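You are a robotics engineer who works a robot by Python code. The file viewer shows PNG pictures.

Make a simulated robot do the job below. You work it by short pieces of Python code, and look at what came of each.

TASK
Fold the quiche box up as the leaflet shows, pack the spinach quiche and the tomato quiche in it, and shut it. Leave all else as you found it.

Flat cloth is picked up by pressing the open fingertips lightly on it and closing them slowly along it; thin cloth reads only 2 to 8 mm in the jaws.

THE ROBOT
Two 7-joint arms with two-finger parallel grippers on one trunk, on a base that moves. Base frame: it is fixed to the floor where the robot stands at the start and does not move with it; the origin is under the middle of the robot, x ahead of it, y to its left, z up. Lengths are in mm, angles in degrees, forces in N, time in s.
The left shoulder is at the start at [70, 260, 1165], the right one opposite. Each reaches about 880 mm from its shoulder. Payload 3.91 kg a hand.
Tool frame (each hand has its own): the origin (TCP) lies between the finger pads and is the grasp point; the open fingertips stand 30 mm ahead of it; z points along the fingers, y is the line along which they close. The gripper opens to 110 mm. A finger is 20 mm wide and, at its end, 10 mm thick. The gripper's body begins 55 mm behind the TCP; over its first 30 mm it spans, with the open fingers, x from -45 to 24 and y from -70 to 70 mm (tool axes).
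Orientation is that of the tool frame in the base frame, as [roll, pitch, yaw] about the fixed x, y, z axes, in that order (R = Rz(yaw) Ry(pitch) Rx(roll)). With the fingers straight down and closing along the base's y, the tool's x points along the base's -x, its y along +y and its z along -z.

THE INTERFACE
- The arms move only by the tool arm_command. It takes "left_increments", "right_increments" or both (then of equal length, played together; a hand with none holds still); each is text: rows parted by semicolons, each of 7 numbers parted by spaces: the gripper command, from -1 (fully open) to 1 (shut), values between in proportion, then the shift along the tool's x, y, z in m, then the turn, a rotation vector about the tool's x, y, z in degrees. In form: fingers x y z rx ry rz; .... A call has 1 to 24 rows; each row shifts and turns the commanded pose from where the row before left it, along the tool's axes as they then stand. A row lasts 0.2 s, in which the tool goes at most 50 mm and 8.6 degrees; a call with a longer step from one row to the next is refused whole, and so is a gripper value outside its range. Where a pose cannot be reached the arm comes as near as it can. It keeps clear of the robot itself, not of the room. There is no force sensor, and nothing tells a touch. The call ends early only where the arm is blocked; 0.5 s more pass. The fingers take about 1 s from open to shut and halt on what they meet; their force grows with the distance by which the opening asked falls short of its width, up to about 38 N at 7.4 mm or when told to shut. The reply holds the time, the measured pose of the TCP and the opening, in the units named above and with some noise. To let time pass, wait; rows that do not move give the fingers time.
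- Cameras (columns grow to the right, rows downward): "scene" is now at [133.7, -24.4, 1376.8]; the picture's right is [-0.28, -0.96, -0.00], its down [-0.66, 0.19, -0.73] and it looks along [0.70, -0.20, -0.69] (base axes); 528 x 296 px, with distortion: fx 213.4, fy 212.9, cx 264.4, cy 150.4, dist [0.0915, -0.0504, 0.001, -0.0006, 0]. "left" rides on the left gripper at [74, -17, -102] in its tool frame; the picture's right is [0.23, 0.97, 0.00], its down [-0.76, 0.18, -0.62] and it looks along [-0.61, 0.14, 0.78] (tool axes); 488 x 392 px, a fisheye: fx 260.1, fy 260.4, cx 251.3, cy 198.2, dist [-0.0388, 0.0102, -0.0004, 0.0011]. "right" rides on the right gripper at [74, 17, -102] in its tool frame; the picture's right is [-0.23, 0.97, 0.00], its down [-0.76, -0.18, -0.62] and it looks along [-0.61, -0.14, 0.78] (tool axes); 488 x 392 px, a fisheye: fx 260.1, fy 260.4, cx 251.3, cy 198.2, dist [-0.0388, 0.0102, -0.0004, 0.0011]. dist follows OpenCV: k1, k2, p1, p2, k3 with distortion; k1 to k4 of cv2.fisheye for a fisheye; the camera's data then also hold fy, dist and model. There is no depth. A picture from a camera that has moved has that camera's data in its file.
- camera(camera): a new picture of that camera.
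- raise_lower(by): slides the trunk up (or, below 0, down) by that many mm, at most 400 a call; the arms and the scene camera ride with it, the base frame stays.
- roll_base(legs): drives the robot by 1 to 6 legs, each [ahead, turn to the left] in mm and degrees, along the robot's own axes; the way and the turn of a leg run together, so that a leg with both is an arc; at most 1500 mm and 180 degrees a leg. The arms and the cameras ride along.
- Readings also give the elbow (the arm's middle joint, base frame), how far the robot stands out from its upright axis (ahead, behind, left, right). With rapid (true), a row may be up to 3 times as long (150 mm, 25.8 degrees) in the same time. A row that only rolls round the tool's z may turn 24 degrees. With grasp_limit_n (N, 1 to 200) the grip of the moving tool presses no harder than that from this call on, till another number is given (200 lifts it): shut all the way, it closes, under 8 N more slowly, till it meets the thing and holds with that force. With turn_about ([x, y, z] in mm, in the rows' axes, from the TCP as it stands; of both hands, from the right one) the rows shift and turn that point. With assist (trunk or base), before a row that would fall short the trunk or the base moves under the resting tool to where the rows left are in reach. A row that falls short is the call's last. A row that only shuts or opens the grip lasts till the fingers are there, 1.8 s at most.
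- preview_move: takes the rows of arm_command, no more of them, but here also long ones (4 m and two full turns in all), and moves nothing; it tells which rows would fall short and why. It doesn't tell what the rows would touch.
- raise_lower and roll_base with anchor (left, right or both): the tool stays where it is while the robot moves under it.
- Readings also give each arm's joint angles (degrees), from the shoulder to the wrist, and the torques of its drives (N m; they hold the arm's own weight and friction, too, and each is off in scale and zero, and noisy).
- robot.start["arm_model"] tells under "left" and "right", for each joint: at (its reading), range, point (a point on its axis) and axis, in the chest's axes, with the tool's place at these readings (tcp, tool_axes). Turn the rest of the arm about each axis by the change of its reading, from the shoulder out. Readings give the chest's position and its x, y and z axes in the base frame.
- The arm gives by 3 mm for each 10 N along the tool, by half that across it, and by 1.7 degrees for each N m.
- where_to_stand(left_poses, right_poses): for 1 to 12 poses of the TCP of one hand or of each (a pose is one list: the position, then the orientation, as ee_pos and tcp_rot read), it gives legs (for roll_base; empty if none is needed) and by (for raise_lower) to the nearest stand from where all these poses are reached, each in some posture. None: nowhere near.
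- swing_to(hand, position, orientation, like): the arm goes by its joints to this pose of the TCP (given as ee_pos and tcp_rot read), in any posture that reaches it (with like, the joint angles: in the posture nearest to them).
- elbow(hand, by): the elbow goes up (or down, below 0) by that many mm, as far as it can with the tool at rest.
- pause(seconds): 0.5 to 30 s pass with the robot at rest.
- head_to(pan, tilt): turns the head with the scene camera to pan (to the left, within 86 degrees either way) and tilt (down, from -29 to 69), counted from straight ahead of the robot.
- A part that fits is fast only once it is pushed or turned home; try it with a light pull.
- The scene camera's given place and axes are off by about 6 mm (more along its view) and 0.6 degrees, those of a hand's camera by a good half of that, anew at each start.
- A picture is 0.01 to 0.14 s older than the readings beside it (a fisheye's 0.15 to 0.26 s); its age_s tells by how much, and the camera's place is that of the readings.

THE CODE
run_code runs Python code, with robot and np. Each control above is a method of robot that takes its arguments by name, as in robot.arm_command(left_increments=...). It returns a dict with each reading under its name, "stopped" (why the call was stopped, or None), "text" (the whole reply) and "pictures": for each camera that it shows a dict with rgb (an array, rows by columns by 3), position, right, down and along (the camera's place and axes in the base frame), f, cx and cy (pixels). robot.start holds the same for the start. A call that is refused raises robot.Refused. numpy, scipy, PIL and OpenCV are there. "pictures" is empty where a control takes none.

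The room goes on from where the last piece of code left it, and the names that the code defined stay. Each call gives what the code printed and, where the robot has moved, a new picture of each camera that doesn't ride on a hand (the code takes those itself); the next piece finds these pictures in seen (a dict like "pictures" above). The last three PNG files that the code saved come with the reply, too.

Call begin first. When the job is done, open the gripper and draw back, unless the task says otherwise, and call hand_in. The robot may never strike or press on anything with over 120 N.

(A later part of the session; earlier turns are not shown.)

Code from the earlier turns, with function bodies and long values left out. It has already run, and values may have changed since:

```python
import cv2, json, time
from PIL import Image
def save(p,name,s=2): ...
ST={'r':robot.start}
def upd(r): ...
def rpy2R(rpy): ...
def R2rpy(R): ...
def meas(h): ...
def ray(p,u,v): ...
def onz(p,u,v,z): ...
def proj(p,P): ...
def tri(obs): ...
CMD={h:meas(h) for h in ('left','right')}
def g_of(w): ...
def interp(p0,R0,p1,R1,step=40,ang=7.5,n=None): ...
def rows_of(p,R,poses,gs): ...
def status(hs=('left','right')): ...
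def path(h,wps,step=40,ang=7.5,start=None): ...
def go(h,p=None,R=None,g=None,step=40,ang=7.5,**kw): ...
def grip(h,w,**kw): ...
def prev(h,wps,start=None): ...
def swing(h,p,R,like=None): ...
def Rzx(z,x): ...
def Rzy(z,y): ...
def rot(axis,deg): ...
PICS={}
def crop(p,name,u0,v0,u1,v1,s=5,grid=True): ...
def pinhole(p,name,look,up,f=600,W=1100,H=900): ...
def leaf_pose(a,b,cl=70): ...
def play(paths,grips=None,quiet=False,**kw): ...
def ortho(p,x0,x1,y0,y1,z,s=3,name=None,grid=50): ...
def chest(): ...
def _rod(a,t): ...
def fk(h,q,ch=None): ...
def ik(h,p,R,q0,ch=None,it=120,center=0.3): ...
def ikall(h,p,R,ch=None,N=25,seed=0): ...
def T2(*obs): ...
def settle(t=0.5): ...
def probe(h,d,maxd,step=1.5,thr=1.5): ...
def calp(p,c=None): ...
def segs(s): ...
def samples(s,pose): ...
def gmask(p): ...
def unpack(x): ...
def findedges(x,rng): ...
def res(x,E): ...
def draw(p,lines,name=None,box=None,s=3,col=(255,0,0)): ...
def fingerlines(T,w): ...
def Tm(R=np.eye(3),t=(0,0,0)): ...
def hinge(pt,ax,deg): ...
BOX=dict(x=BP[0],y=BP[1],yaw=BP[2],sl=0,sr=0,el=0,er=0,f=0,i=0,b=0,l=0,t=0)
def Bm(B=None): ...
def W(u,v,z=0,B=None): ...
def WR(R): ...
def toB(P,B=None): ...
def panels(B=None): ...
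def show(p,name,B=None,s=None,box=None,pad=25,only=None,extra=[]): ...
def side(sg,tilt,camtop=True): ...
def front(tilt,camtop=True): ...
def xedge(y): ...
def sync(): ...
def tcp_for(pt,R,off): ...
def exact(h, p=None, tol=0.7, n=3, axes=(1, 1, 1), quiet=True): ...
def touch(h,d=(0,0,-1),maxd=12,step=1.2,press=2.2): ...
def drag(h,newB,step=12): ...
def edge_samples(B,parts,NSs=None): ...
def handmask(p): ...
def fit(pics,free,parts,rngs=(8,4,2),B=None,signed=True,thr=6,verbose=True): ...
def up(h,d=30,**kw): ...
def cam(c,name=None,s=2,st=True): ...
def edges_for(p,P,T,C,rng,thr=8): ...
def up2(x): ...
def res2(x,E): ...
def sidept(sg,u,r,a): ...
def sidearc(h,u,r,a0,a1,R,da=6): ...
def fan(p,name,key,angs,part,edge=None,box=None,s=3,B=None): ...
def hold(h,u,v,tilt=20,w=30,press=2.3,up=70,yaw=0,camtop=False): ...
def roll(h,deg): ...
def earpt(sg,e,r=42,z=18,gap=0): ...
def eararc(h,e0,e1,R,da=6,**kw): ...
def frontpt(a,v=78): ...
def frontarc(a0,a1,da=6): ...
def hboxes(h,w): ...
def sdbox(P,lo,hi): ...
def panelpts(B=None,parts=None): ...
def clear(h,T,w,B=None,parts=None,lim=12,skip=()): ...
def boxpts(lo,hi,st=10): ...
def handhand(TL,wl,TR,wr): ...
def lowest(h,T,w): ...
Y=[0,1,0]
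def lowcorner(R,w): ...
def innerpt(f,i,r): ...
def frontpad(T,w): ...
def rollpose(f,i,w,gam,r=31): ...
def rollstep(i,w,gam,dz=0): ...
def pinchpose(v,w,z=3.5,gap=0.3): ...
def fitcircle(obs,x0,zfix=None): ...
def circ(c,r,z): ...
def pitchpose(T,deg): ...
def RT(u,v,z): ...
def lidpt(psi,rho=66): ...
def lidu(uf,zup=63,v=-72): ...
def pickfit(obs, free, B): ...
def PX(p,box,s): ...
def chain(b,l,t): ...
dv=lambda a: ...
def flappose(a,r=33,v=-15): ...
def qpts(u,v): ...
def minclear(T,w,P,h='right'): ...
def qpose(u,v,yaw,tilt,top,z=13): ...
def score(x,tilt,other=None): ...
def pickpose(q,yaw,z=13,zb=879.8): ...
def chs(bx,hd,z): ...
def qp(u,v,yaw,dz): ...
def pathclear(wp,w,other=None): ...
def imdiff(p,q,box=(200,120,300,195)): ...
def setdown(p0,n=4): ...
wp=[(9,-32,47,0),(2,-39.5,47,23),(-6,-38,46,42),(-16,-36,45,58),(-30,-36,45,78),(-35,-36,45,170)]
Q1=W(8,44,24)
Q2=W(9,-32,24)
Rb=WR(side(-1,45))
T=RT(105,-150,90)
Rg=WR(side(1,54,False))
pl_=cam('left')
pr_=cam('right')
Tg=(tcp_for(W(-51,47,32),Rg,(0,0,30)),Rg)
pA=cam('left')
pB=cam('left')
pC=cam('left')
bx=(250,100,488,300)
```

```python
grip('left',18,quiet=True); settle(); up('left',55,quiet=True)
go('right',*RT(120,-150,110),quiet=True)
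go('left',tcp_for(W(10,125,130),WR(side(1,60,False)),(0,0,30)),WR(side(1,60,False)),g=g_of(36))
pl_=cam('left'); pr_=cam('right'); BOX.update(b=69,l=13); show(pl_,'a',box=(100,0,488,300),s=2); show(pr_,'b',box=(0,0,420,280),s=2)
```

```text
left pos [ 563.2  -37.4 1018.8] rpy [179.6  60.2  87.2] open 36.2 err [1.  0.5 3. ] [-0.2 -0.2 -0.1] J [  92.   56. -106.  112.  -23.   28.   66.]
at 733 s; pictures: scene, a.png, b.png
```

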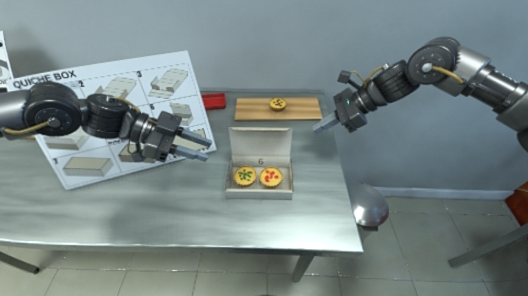

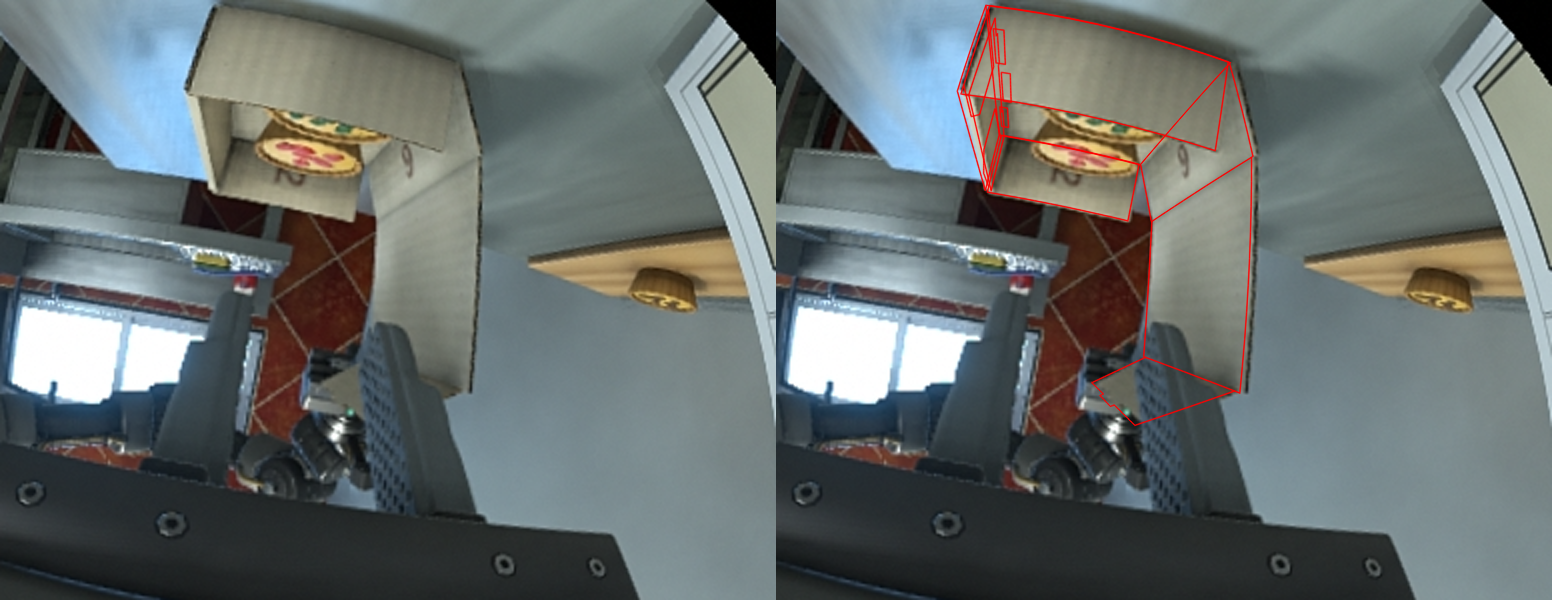

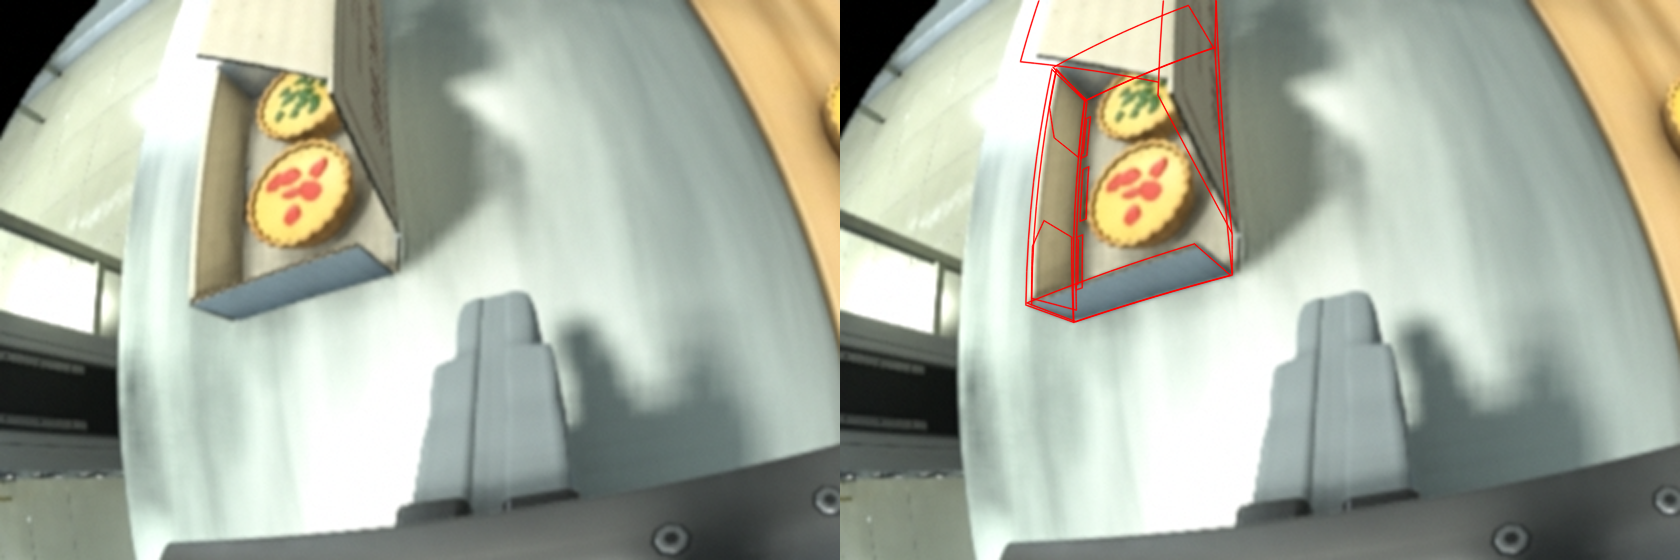

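```python
a=PX(pl_,(100,0),2); b=PX(pr_,(0,0),2)
oa=[a(480,153,'b',1),a(471,392,'l',1),a(442,151,'sl',1),a(191,93,'sl',2),a(376,220,'b',2),a(353,221,'sr',1),a(457,61,'base',0),a(217,6,'base',1)]
ob=[b(333,92,'l',2),b(198,56,'t',6),b(402,235,'b',2),b(359,244,'sr',1),b(193,301,'sr',2),b(396,273,'base',3)]
print(pickfit(oa,['x','y','yaw','b','l'],BOX)); BOX.update(pickfit(oa+ob,['x','y','yaw','b','l','t'],BOX))
p0,p1,p2,p3=chain(BOX['b'],BOX['l'],0); psi=BOX['b']+BOX['l']
Rlid=WR(rot(Y,90-psi)@side(-1,72,True)); c=p1+62*dv(psi)
Tlid=(tcp_for(W(c[0],-58,c[1]),Rlid,(0,0,30)),Rlid)
Rfl=WR(side(1,22,False))
def flappose(a,r=33,v=12):
    c=p2+r*dv(a)+0.75*dv(a-90); k=np.interp(a,[165,180,186],[10,0,-9])
    return tcp_for(W(c[0]+k,v,c[1]),Rfl,(10,0,30)),Rfl
for a in (135,150,165,180,190,200):
    B={**BOX,'t':max(BOX['t'],a-psi)}; T=flappose(a); print(a,clear('left',T,0,B,lim=8),clear('right',Tlid,2,B,lim=8,parts=['t','b','sr']),handhand(T,0,Tlid,2), ik('left',*T,ST['r']['left_joint angles'])[2].round())
q=ik('right',*Tlid,ST['r']['right_joint angles']); print(q, lowest('right',Tlid,20))
```

```text
{'x': 547.5, 'y': -187.9, 'yaw': -2.6, 'b': 69.2, 'l': 11.8} [ 0.1  2.1 -0.   0.8  0.6  0.2 -1.   0.2  0.2  0.8  0.1 -0.1  0.5  1.2 -1.6 -0.7]
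{'x': 547.5, 'y': -187.9, 'yaw': -2.6, 'b': 69.2, 'l': 11.8}
{'x': 548.1, 'y': -189.0, 'yaw': -2.2, 'b': 67.7, 'l': 13.3, 't': 66.3} [ 1.   2.2  1.   0.5  0.2  0.4 -0.9  0.9  1.7  1.   0.8  0.2  0.2  1.5 -1.6  0.2  0.9 -0.8 -2.   0.2 -1.3 -0.4  0.  -0.6 -1.7  0.8  0.2  0.5]
135 [] [] (76.1, 'tip+', 'tip-') 28.0
150 [('t', 'tip+', 5.1), ('t', 'tip-', 2.4)] [] (71.0, 'tip+', 'tip-') 28.0
165 [('t', 'tip+', 3.1), ('t', 'tip-', 2.0)] [] (65.5, 'tip+', 'tip-') 28.0
180 [('t', 'tip+', 0.0), ('t', 'tip-', 0.1)] [] (60.5, 'tip+', 'tip-') 29.0
190 [('t', 'tip+', 0.6), ('t', 'tip-', 1.7)] [] (59.1, 'tip+', 'tip-') 29.0
200 [('t', 'tip+', 1.1), ('t', 'tip-', 3.2)] [] (56.1, 'tip+', 'tip-') 29.0
(array([  68.6,   38.9,  -80.7,   91.4,  -29.2,   30.9, -113.4]), np.float64(4.7323772615215764e-07), np.float64(52.59751122561532), array([ 427.3, -676.5, 1106.8])) {'tip+': 91.6, 'tip-': 96.3, 'fin+': 99.9, 'fin-': 105.4, 'body': 76.8, 'body2': 83.1, 'wrist': 97.9, 'cam': 186.6}
at 733 s; pictures: none, as the robot has not moved
```

```python
go('right',Tlid[0]+[0,-55,12],Rlid,g=g_of(36),step=20,quiet=True)
go('left',CMD['left'][0]+[-20,0,110],WR(side(1,35,False)),g=1,quiet=True)
pr_=cam('right'); show(pr_,'b',box=(60,0,420,280),s=2)
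go('right',*Tlid,step=10,quiet=True); exact('right',Tlid[0],quiet=False)
grip('right',8,quiet=True); grip('right',None,grasp_limit_n=28); settle()
T=flappose(125); go('left',T[0]+[0,40,35],T[1],step=25,quiet=True); go('left',*T,step=15)
play({'left':[flappose(a) for a in list(range(132,196,6))+[198]]}); status(('right',))
pr_=cam('right'); pl_=cam('left'); B={**BOX,'t':198-psi}; show(pr_,'a',B=B,box=(60,0,420,280),s=2); show(pl_,'c',B=B,box=(60,0,420,280),s=2)
```

```text
exact right [-0.1  0.3  0.8]
right pos [ 626.6 -278.5  984.5] rpy [-152.6  -69.6   61.8] open 1.2 err [-0.1  0.4  0.2] [-0.3  0.2 -0. ] J [  62.   37.  -67.   91.  -42.   28. -118.]
left pos [ 627.5 -178.4 1072.2] rpy [179.6  22.1  87.6] open 0.0 err [ 0.2 -0.3  0.7] [-0.1 -0.4 -0. ] J [ 113.   15. -108.   91.  -54.   26.   84.]
left pos [ 595.6 -178.2 1036.9] rpy [179.5  22.2  87.4] open 0.0 err [ 0.6 -1.4  2.3] [-0.2 -0.5 -0.2] J [ 110.   17. -108.  100.  -52.   19.   88.]
right pos [ 626.6 -278.4  984.3] rpy [-153.   -69.6   62.4] open 1.2 err [-0.1  0.5  0. ] [-0.3  0.1  0.2] J [  63.   37.  -67.   91.  -42.   28. -118.]
at 749 s; pictures: scene, b.png, a.png, c.png
```

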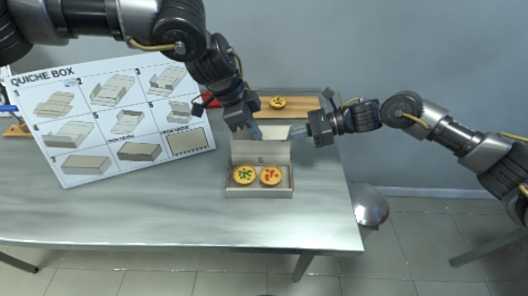

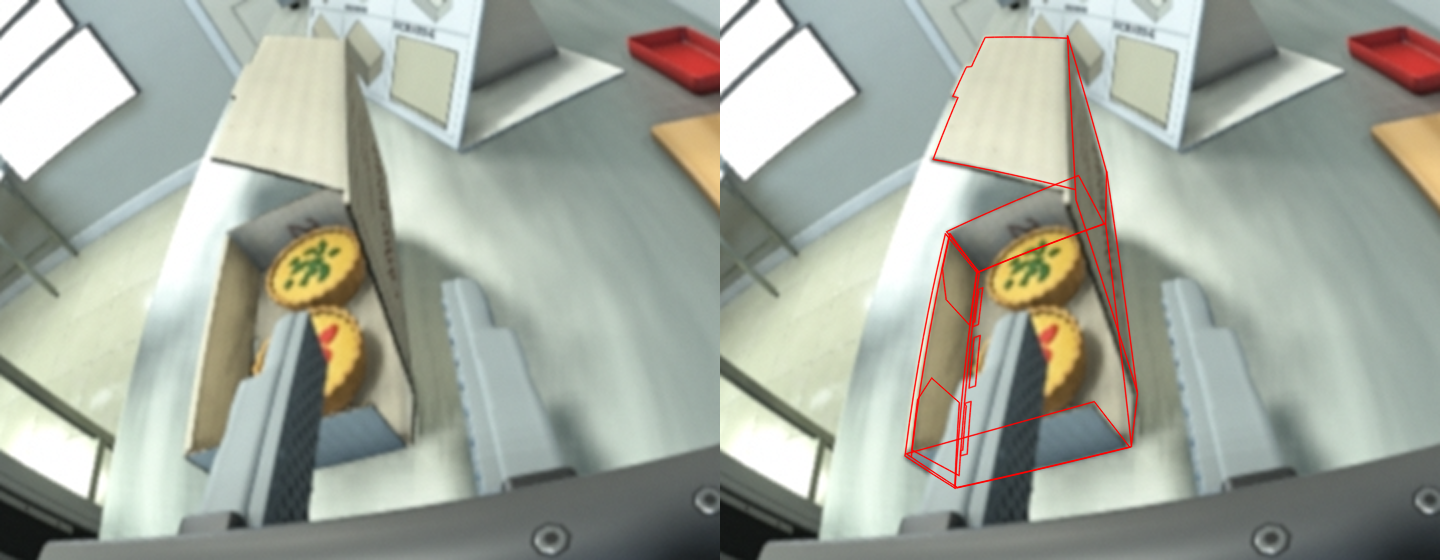

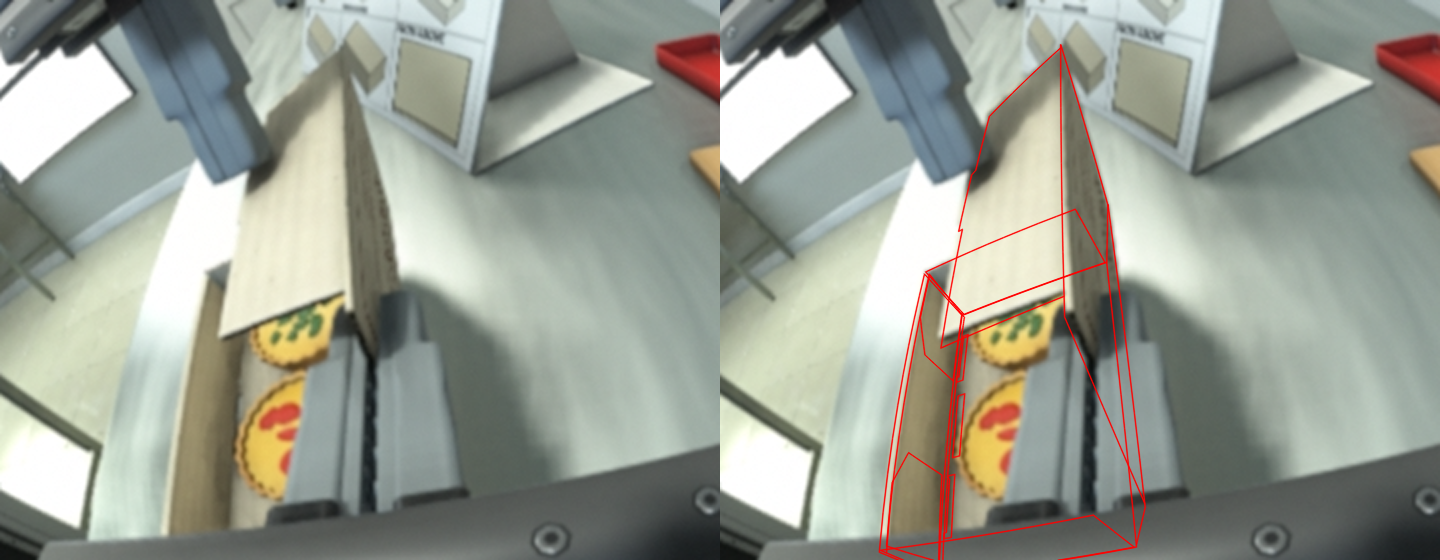

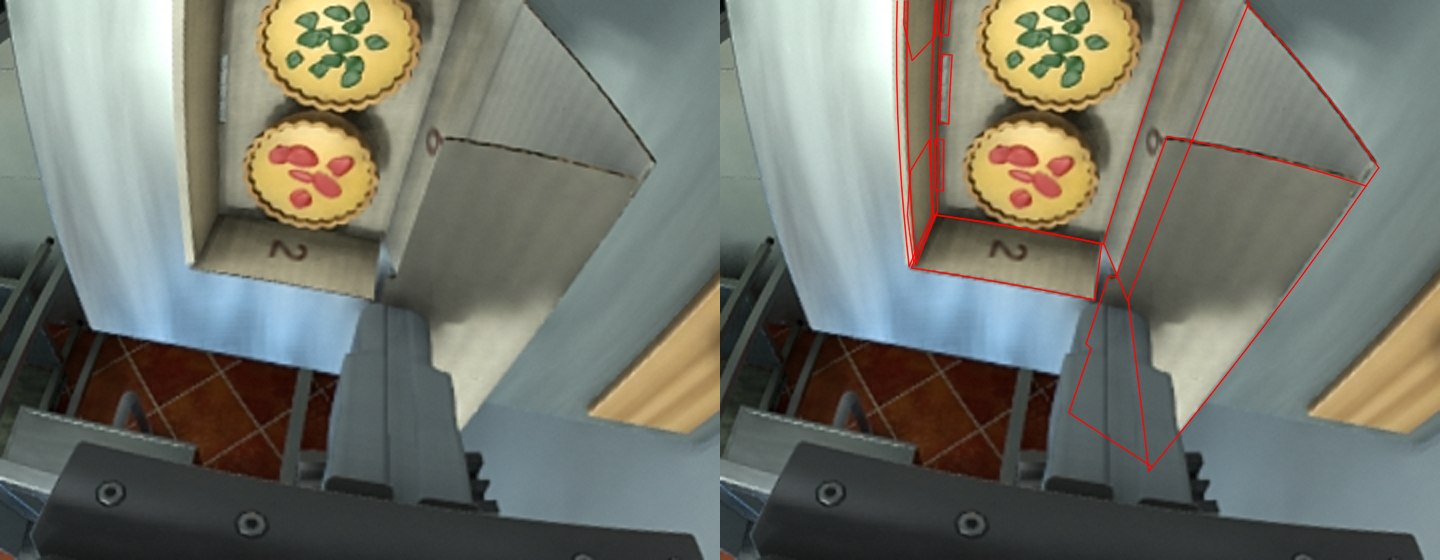

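```python
status()
print(BOX)
```

```text
left pos [ 595.8 -178.3 1036.8] rpy [179.6  22.2  87.4] open 0.0 err [ 0.8 -1.5  2.2] [-0.2 -0.4 -0.2] J [ 110.   17. -108.  100.  -52.   19.   88.]
right pos [ 626.6 -278.5  984.3] rpy [-152.8  -69.6   62.3] open 1.2 err [-0.1  0.4  0. ] [-0.3  0.2  0.3] J [  63.   37.  -67.   91.  -42.   28. -118.]
{'x': 548.1, 'y': -189.0, 'yaw': -2.2, 'sl': 90, 'sr': 90.5, 'el': 90, 'er': 88, 'f': 90, 'i': 180, 'b': 67.7, 'l': 13.3, 't': 66.3}
at 749 s; pictures: none, as the robot has not moved
```

```python
print(p2, Tlid, CMD)
play({'left':[flappose(a) for a in range(190,130,-8)]})
s=cam('scene','s',2)
l=cam('left','l',2)
```

```text
[ 87.  141.8] (array([ 627.1, -278.6,  983.2]), array([[ 0.2,  1. , -0. ],
       [ 0.3, -0. ,  1. ],
       [ 0.9, -0.2, -0.3]])) {'left': (array([ 595. , -176.8, 1034.6]), array([[ 0. ,  1. , -0. ],
       [ 0.9, -0. , -0.4],
       [-0.4,  0. , -0.9]])), 'right': (array([ 626.7, -278.9,  984.3]), array([[ 0.2,  1. , -0. ],
       [ 0.3, -0. ,  1. ],
       [ 0.9, -0.2, -0.3]]))}
left pos [ 623.7 -178.  1069.8] rpy [179.8  22.1  87.4] open 0.0 err [ 0.5 -0.1  1.5] [-0.1 -0.2 -0.3] J [ 113.   16. -108.   92.  -54.   25.   84.]
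at 752 s; pictures: scene, s.png, l.png
```

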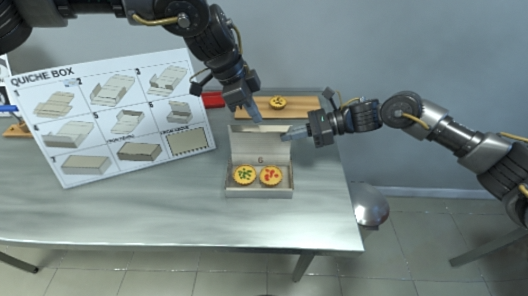

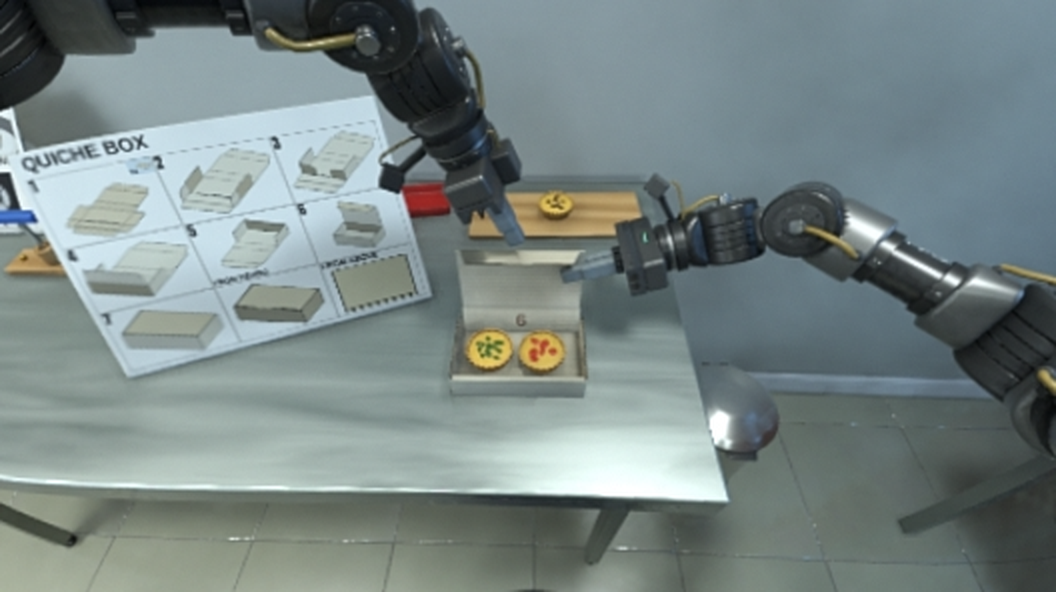

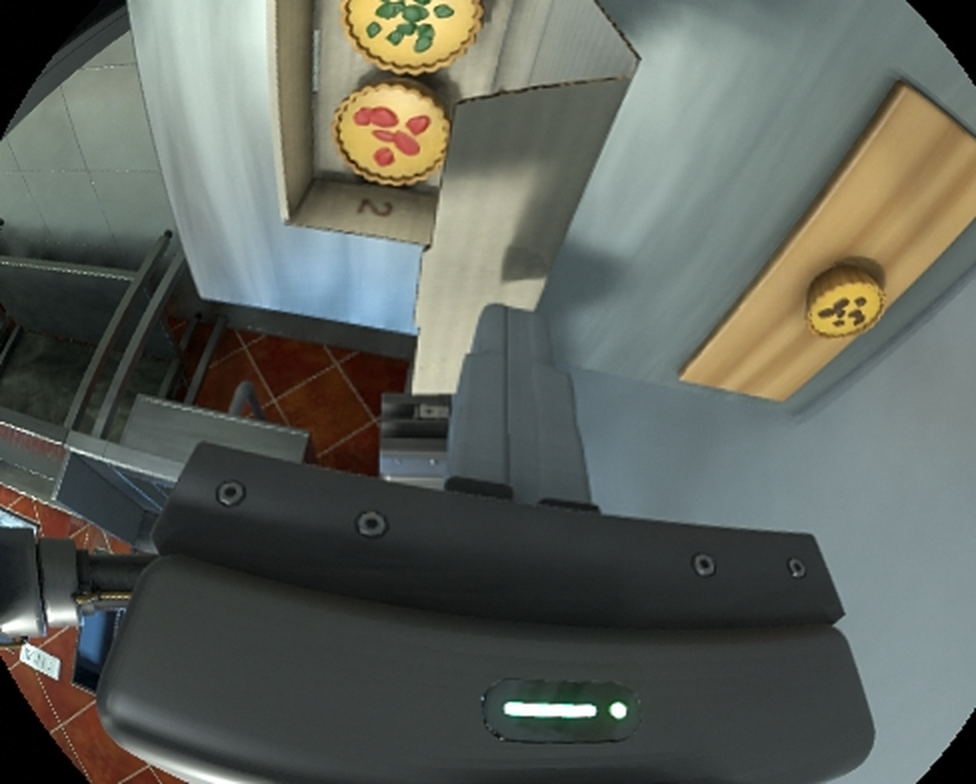

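```python
go('left',CMD['left'][0]+[-40,60,25])
grip('right',36)
go('right',Tlid[0]+[0,-55,12],step=15)
r=cam('right','r',2)
show(r,'rs',B={**BOX,'t':84})
l=cam('left'); show(l,'ls',B={**BOX,'t':84})
```

```text
left pos [ 580.3 -117.5 1097.1] rpy [179.5  22.2  87.5] open 0.0 err [-2.9  0.4  3.8] [-0.2 -0.5 -0.1] J [ 118.   26. -106.  107.  -55.   25.   88.]
right pos [ 626.6 -278.8  984.4] rpy [-153.8  -69.7   63.1] open 36.3 err [-0.1  0.1  0.1] [-0.4 -0.2  0.1] J [  63.   37.  -67.   91.  -42.   28. -118.]
right pos [ 628.1 -335.   996.3] rpy [-153.9  -69.9   62.9] open 36.3 err [ 1.  -1.4  1.1] [-0.2 -0.3 -0.2] J [  64.   43.  -66.   91.  -44.   34. -120.]
at 757 s; pictures: scene, r.png, rs.png, ls.png
```

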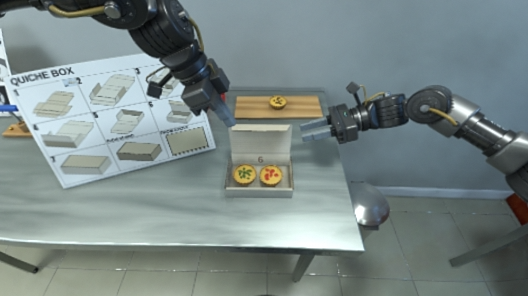

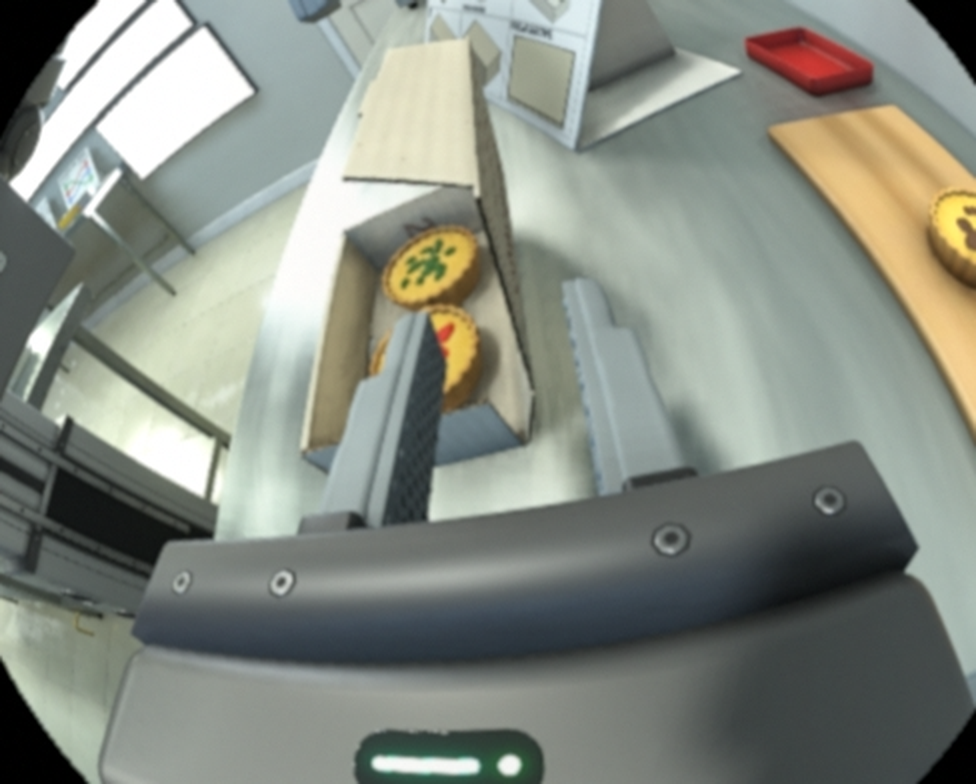

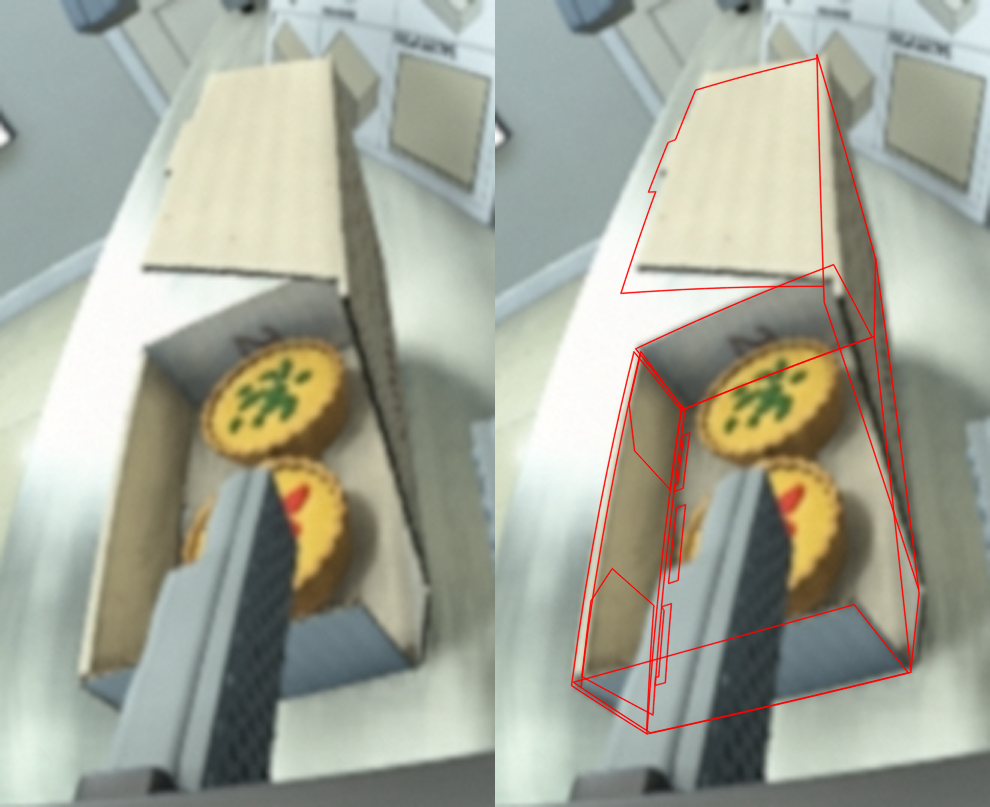

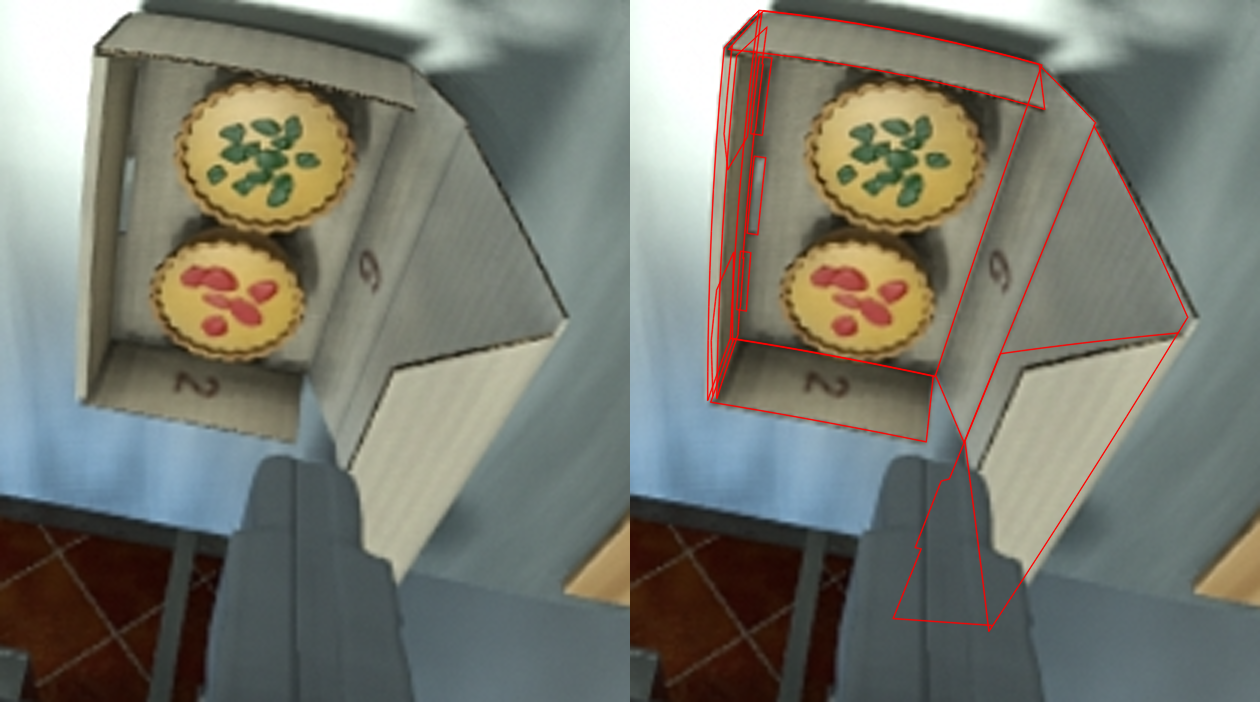

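```python
pn=panels(BOX)
for k in pn: print(k, np.round([toB(p) for p in pn[k]],1).tolist() if k in ('lid','flap','t','l','b','back') else len(pn[k]))
br,sr_=show(r,'rs',B={**BOX,'t':84}); bl,sl_=show(l,'ls',B={**BOX,'t':84}); print(br,sr_,bl,sl_)
import os
os.remove('rs.png'); os.remove('ls.png')
```

```text
base 5
sl 5
el 5
slotl 5
sr 5
er 5
slotr 5
slotm 5
f 4
i 13
b [[54.0, 88.6, 0.0], [71.3, 88.6, 42.1], [71.3, -88.6, 42.1], [54.0, -88.6, 0.0]]
l [[71.3, 87.2, 42.1], [87.0, 87.2, 141.8], [87.0, -87.2, 141.8], [71.3, -87.2, 42.1]]
t [[87.0, 81.6, 141.8], [50.0, 69.2, 165.5], [50.0, 19.0, 165.5], [48.2, 18.0, 166.7], [48.2, -18.0, 166.7], [50.0, -19.0, 165.5], [50.0, -69.2, 165.5], [87.0, -81.6, 141.8]]
(124, 0, 289, 269) 3 (155, 0, 365, 234) 3
at 757 s; pictures: none, as the robot has not moved
```

```python
Pr=PX(r,(124,0),3); Pl=PX(l,(155,0),3)
obs=[Pr(143,267,'t',6),Pr(338,279,'t',7),Pr(347,297,'l',2),Pr(427,588,'l',3),Pr(212,73,'t',1),Pr(330,58,'l',1),
     Pl(393,369,'t',1),Pl(552,336,'t',0),Pl(567,317,'l',1),Pl(466,123,'l',0)]
o=pickfit(obs,['b','l','t'],BOX); BOX.update(o)
print(chain(BOX['b'],BOX['l'],BOX['t']))
```

```text
{'b': 66.4, 'l': 13.3, 't': 78.2} [-3.   0.6  2.6  1.3 -0.1  0.6 -0.1  0.3 -1.7  0.5  0.2 -1.8 -0.8  0.6  2.3 -0.6  0.5  0.6  0.1  1. ]
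(array([54.,  0.]), array([72.2, 41.7]), array([ 90.3, 141. ]), array([ 47.6, 158.3]))
at 757 s; pictures: none, as the robot has not moved
```

```python
Rside=WR(side(1,54,False))
go('left',W(-5,150,150),Rside,g=-1)
go('left',W(-5,145,75),Rside)
l=cam('left','l',2); show(l,'ls')
Rv=WR(side(-1,0,True))
q=np.array(ST['r']['right_joints']) if 'right_joints' in ST['r'] else None
print([k for k in ST['r'].keys()])
```

```text
left pos [ 549.8  -39.9 1021.4] rpy [179.5  54.1  87.4] open 109.8 err [ 0.9 -1.   0.6] [-0.1 -0.3  0. ] J [  95.   56. -105.  116.  -30.   23.   69.]
left pos [549.7 -44.2 946.5] rpy [179.6  54.1  87.4] open 109.8 err [ 1.  -0.3  0.8] [-0.1 -0.2 -0.1] J [  87.   53. -107.  112.  -26.   20.   62.]
['stopped', 'text', 't', 'left_ee_pos', 'left_tcp_rot', 'left_opening', 'left_joint angles', 'left_joint torques', 'left_elbow', 'right_ee_pos', 'right_tcp_rot', 'right_opening', 'right_joint angles', 'right_joint torques', 'right_elbow', 'trunk travel left (down, up)', 'robot x, y, heading', 'stands out', 'chest position', 'chest axes', 'head pan, tilt', 'pictures']
at 759 s; pictures: scene, l.png, ls.png
```

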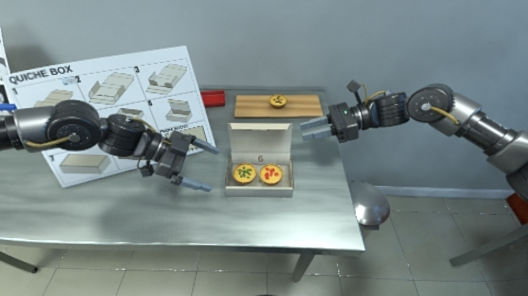

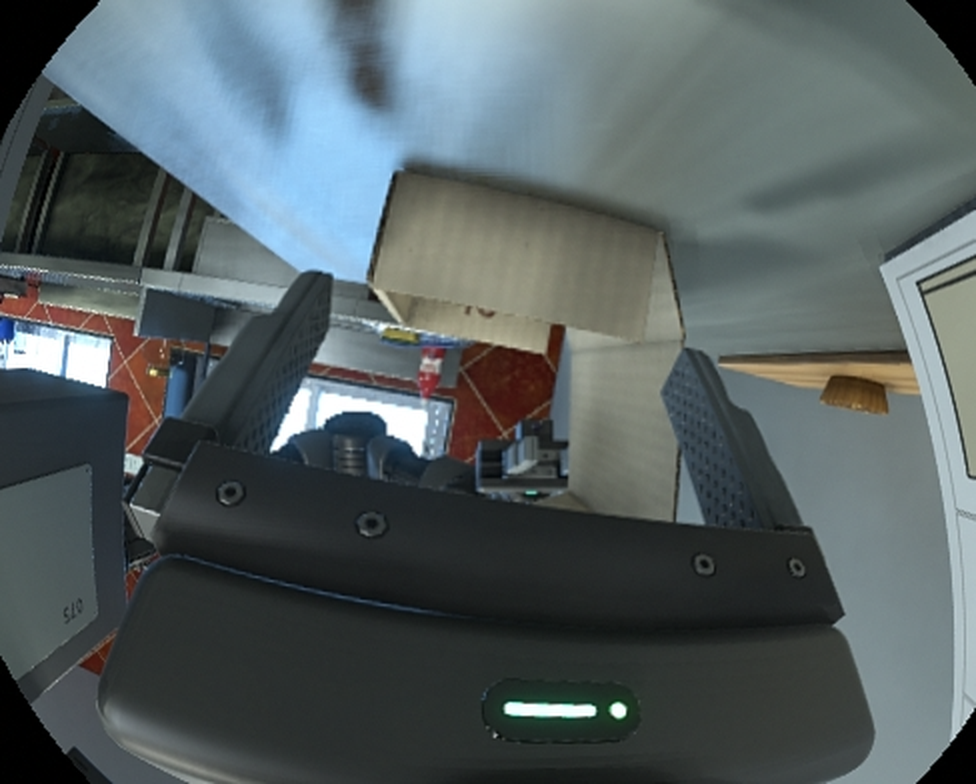

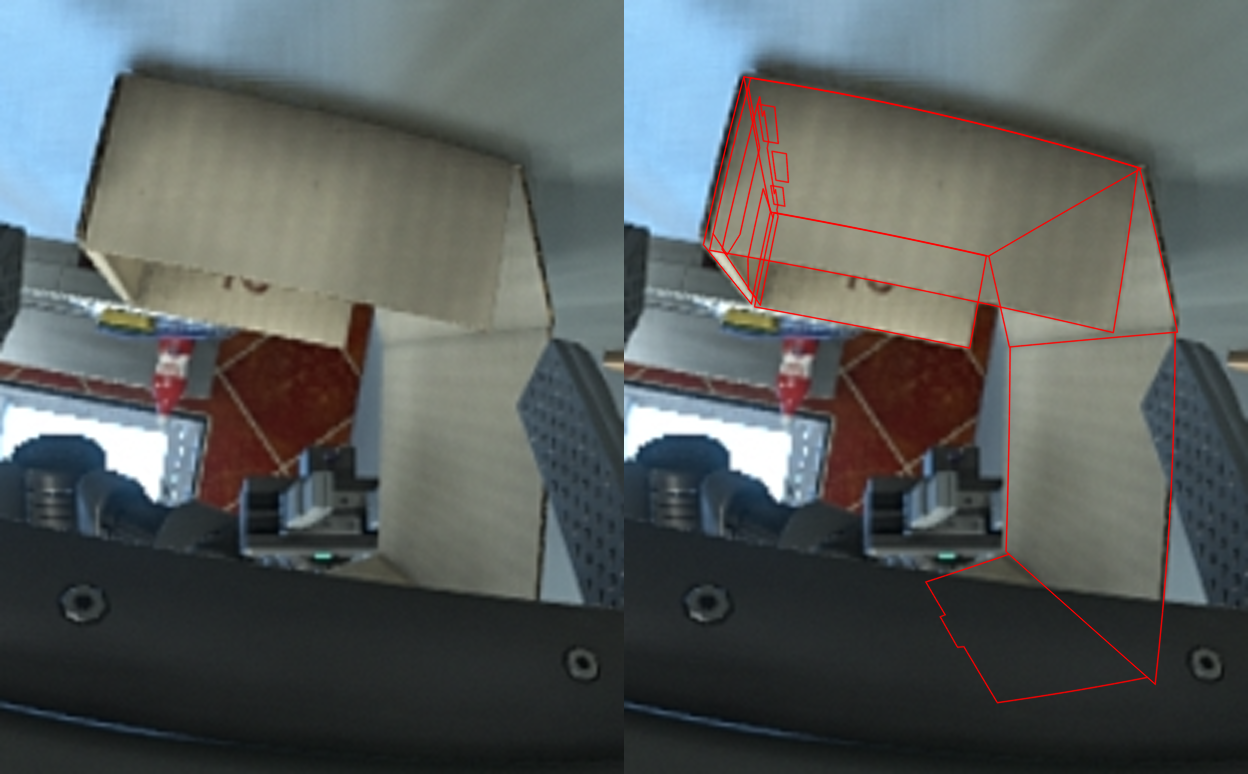

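```python
def sideview(p,name,v=86,ur=(-80,115),zr=(-10,150),s=5,B=None,marks=[]):
    us=np.arange(ur[0],ur[1],1/s); zs=np.arange(zr[1],zr[0],-1/s)
    U,Zz=np.meshgrid(us,zs); M=Bm(B)
    P=(np.stack([U.ravel(),np.full(U.size,v),Zz.ravel(),np.ones(U.size)],1)@M.T)[:,:3]
    uv=proj(p,P).astype(np.float32).reshape(U.shape+(2,))
    im=cv2.remap(np.ascontiguousarray(p['rgb']),uv[...,0],uv[...,1],cv2.INTER_CUBIC)
    f=lambda u,z:(int(round((u-ur[0])*s)),int(round((zr[1]-z)*s)))
    for u in range(-80,120,10):
        for z in range(-10,160,10):
            if ur[0]<=u<=ur[1] and zr[0]<=z<=zr[1]: cv2.circle(im,f(u,z),2 if (u%50 or z%50) else 3,(0,255,255) if (u%50 or z%50) else (255,0,255),-1)
        if u%20==0: cv2.putText(im,str(u),(f(u,0)[0]-12,im.shape[0]-4),0,0.45,(255,0,0),1)
    for z in range(0,160,20): cv2.putText(im,str(z),(2,f(0,z)[1]+4),0,0.45,(255,0,0),1)
    for m in marks: cv2.drawMarker(im,f(*m),(255,0,0),cv2.MARKER_CROSS,12,1)
    Image.fromarray(im).save(name+'.png'); return im
def vpose(b,phi,s,w,v=0):
    _,p1,p2,_=chain(b,phi-b,90); c=p2-s*dv(phi)+0.75*dv(phi-90)
    if phi<90: c[0]=p2[0]+0.75
    return W(c[0]-w/2,v,c[1]+30),Rv
q=np.array(ST['r']['right_joint angles'])
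for T in [(W(63,-60,215),Rv),(W(63,0,215),Rv),vpose(66.4,79.7,22,66),vpose(91,121,24,66),vpose(91,140,28,44),vpose(66,153,32,37),vpose(90,180,35,37),(W(-42,0,76),Rv)]:
    q,e,m,el=ik('right',T[0],T[1],q); print(T[0].round(),q.round(),round(e,1),round(m),el.round(), handhand(CMD['left'],110,T,66))
go('left',W(-18,145,88),Rside)
l=cam('left'); sideview(l,'sv',marks=chain(BOX['b'],BOX['l'],BOX['t']));
```

```text
[ 609. -251. 1086.] [ 125.    1. -120.   88.  -62.   36.  -92.] 0.0 22 [ 458. -444. 1409.] (200.0, 'body', 'cam')
[ 611. -191. 1086.] [ 124.   -8. -120.   79.  -62.   40.  -91.] 0.0 15 [ 455. -387. 1401.] (158.5, 'body', 'tip-')
[ 606. -191. 1020.] [ 116.   -7. -119.   82.  -62.   30.  -89.] 0.0 16 [ 480. -393. 1356.] (111.2, 'body2', 'cam')
[ 529. -188. 1013.] [ 118.   -4. -113.  100.  -60.   23.  -74.] 0.0 19 [ 477. -409. 1368.] (105.5, 'body', 'cam')
[ 524. -188.  994.] [ 115.   -4. -113.  101.  -60.   20.  -73.] 0.0 19 [ 483. -407. 1354.] (90.8, 'body', 'cam')
[ 541. -189.  974.] [ 112.   -5. -115.   97.  -61.   19.  -77.] 0.0 18 [ 491. -405. 1334.] (77.5, 'body', 'cam')
[ 518. -188.  947.] [ 109.   -5. -114.  101.  -61.   14.  -73.] 0.0 18 [ 497. -403. 1314.] (64.4, 'body', 'cam')
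[ 506. -187.  947.] [ 109.   -5. -114.  104.  -61.   13.  -71.] 0.0 18 [ 497. -403. 1315.] (64.3, 'body', 'cam')
left pos [536.1 -43.1 959.9] rpy [179.5  54.1  87.4] open 109.8 err [0.4 0.3 1.1] [-0.1 -0.3  0. ] J [  88.   55. -106.  116.  -27.   19.   64.]
at 761 s; pictures: scene, sv.png
```

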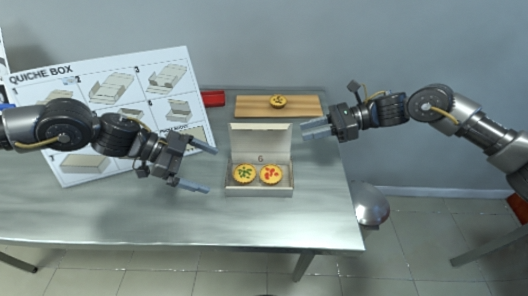

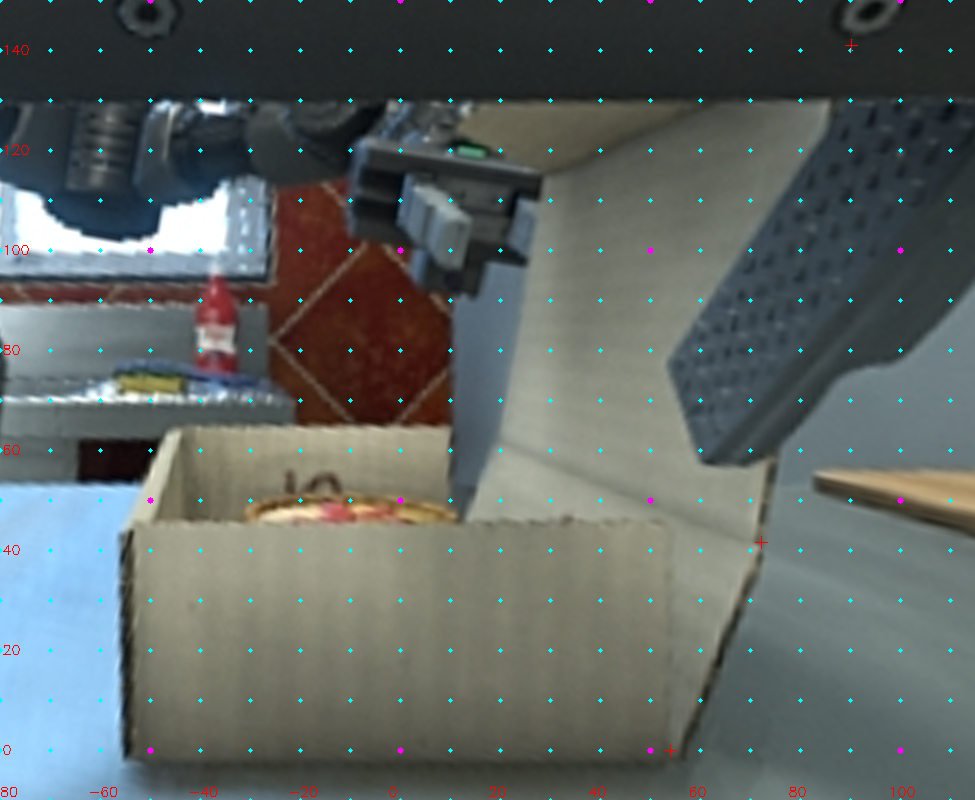

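```python
go('right',CMD['right'][0]+[0,-20,70],g=g_of(66))
go('right',W(63,-90,225),Rv)
go('right',W(64,0,215),Rv)
r=cam('right','r',2); show(r,'rs')
```

```text
right pos [ 628.8 -355.6 1064.7] rpy [-153.7  -69.7   62.9] open 66.4 err [ 1.7 -2.  -0.5] [-0.3 -0.1  0. ] J [  70.   46.  -62.   94.  -48.   36. -113.]
right pos [ 607.5 -281.  1096.6] rpy [179.7   0.   87.7] open 66.4 err [-0.1  0.4  0.8] [-0.  -0.3 -0.1] J [ 120.    8. -108.   88.  -77.   29.  -99.]
right pos [ 610.4 -189.4 1084.2] rpy [179.7   0.   87.7] open 66.4 err [-1.7  2.1 -1.5] [-0.  -0.3 -0.1] J [ 121.   -7. -114.   77.  -70.   36.  -95.]
at 766 s; pictures: scene, r.png, rs.png
```

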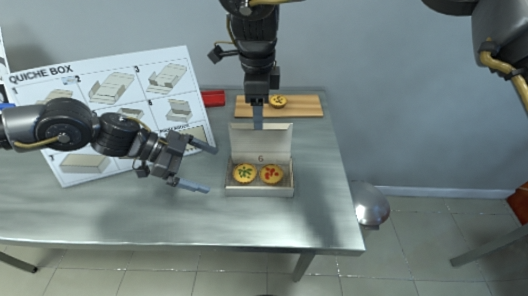

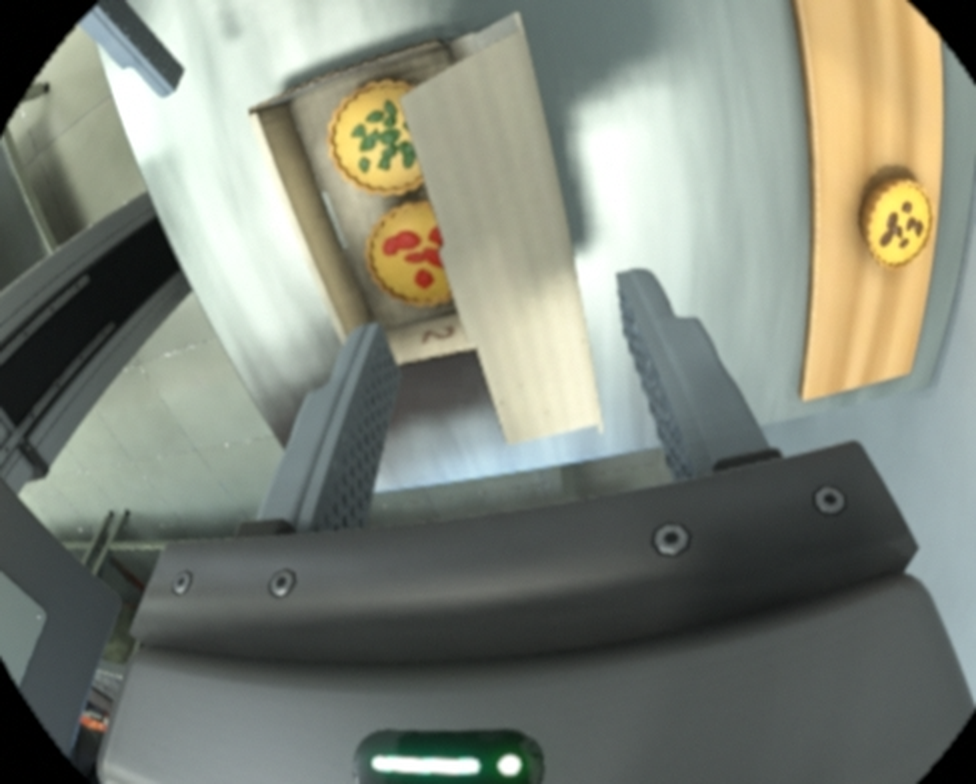

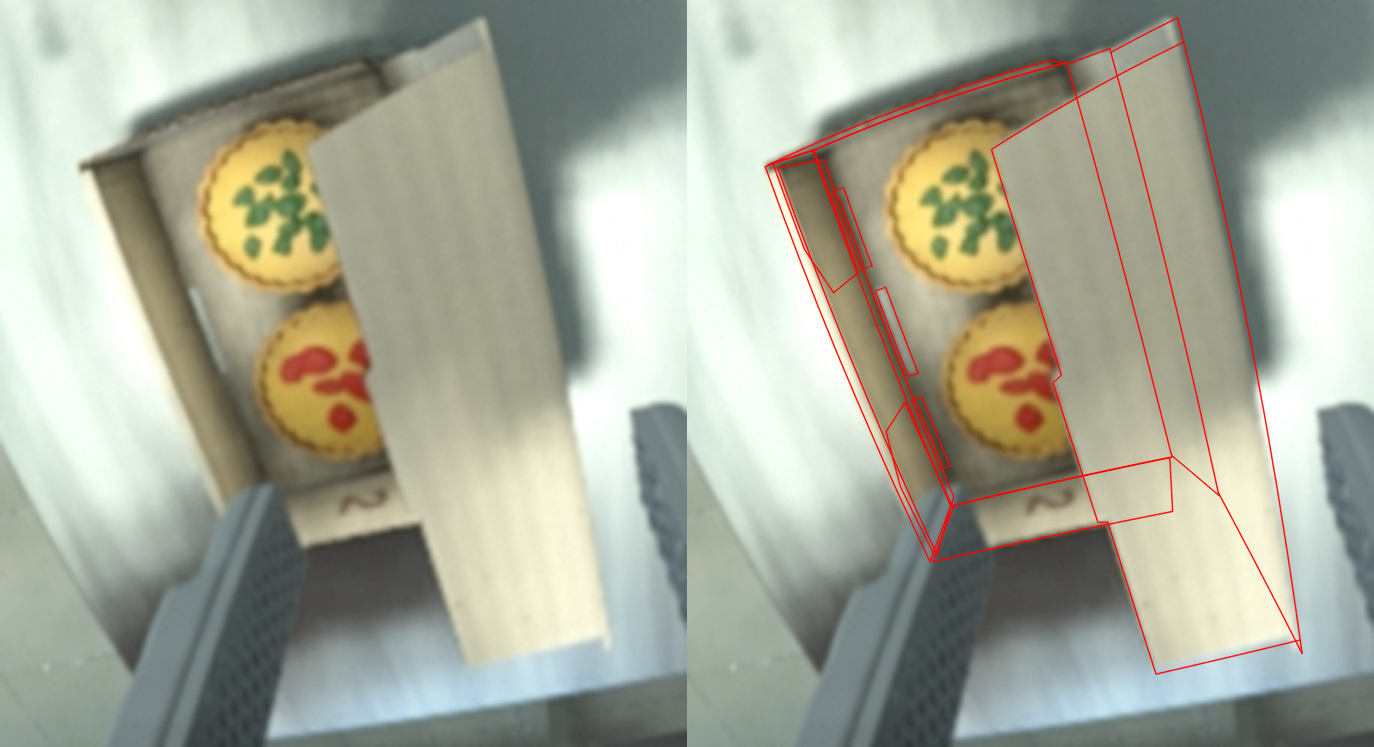

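```python
T0=vpose(66.4,79.7,22,66)
go('right',T0[0]+[7,0,0],step=15)
def bn(phi): return float(np.interp(phi,[79.7,121,150],[66.4,89,89]))
play({'right':[vpose(bn(a),a,np.interp(a,[80,130],[22,26]),66) for a in np.arange(80,131,2.5)]})
l=cam('left'); sideview(l,'sv',marks=chain(89,41,78))
r=cam('right'); show(r,'rs',B={**BOX,'b':89,'l':41})
```

```text
right pos [ 611.5 -191.1 1018.8] rpy [179.7  -0.1  87.7] open 66.4 err [-1.6  0.1 -1.1] [ 0.1 -0.3 -0.1] J [ 114.   -6. -115.   79.  -66.   28.  -92.]
right pos [ 523.6 -187.4 1004.8] rpy [180.   -0.1  87.7] open 66.6 err [1.3 0.6 0.7] [ 0.1 -0.  -0.1] J [ 114.   -3. -109.  101.  -66.   19.  -74.]
at 773 s; pictures: scene, sv.png, rs.png
```

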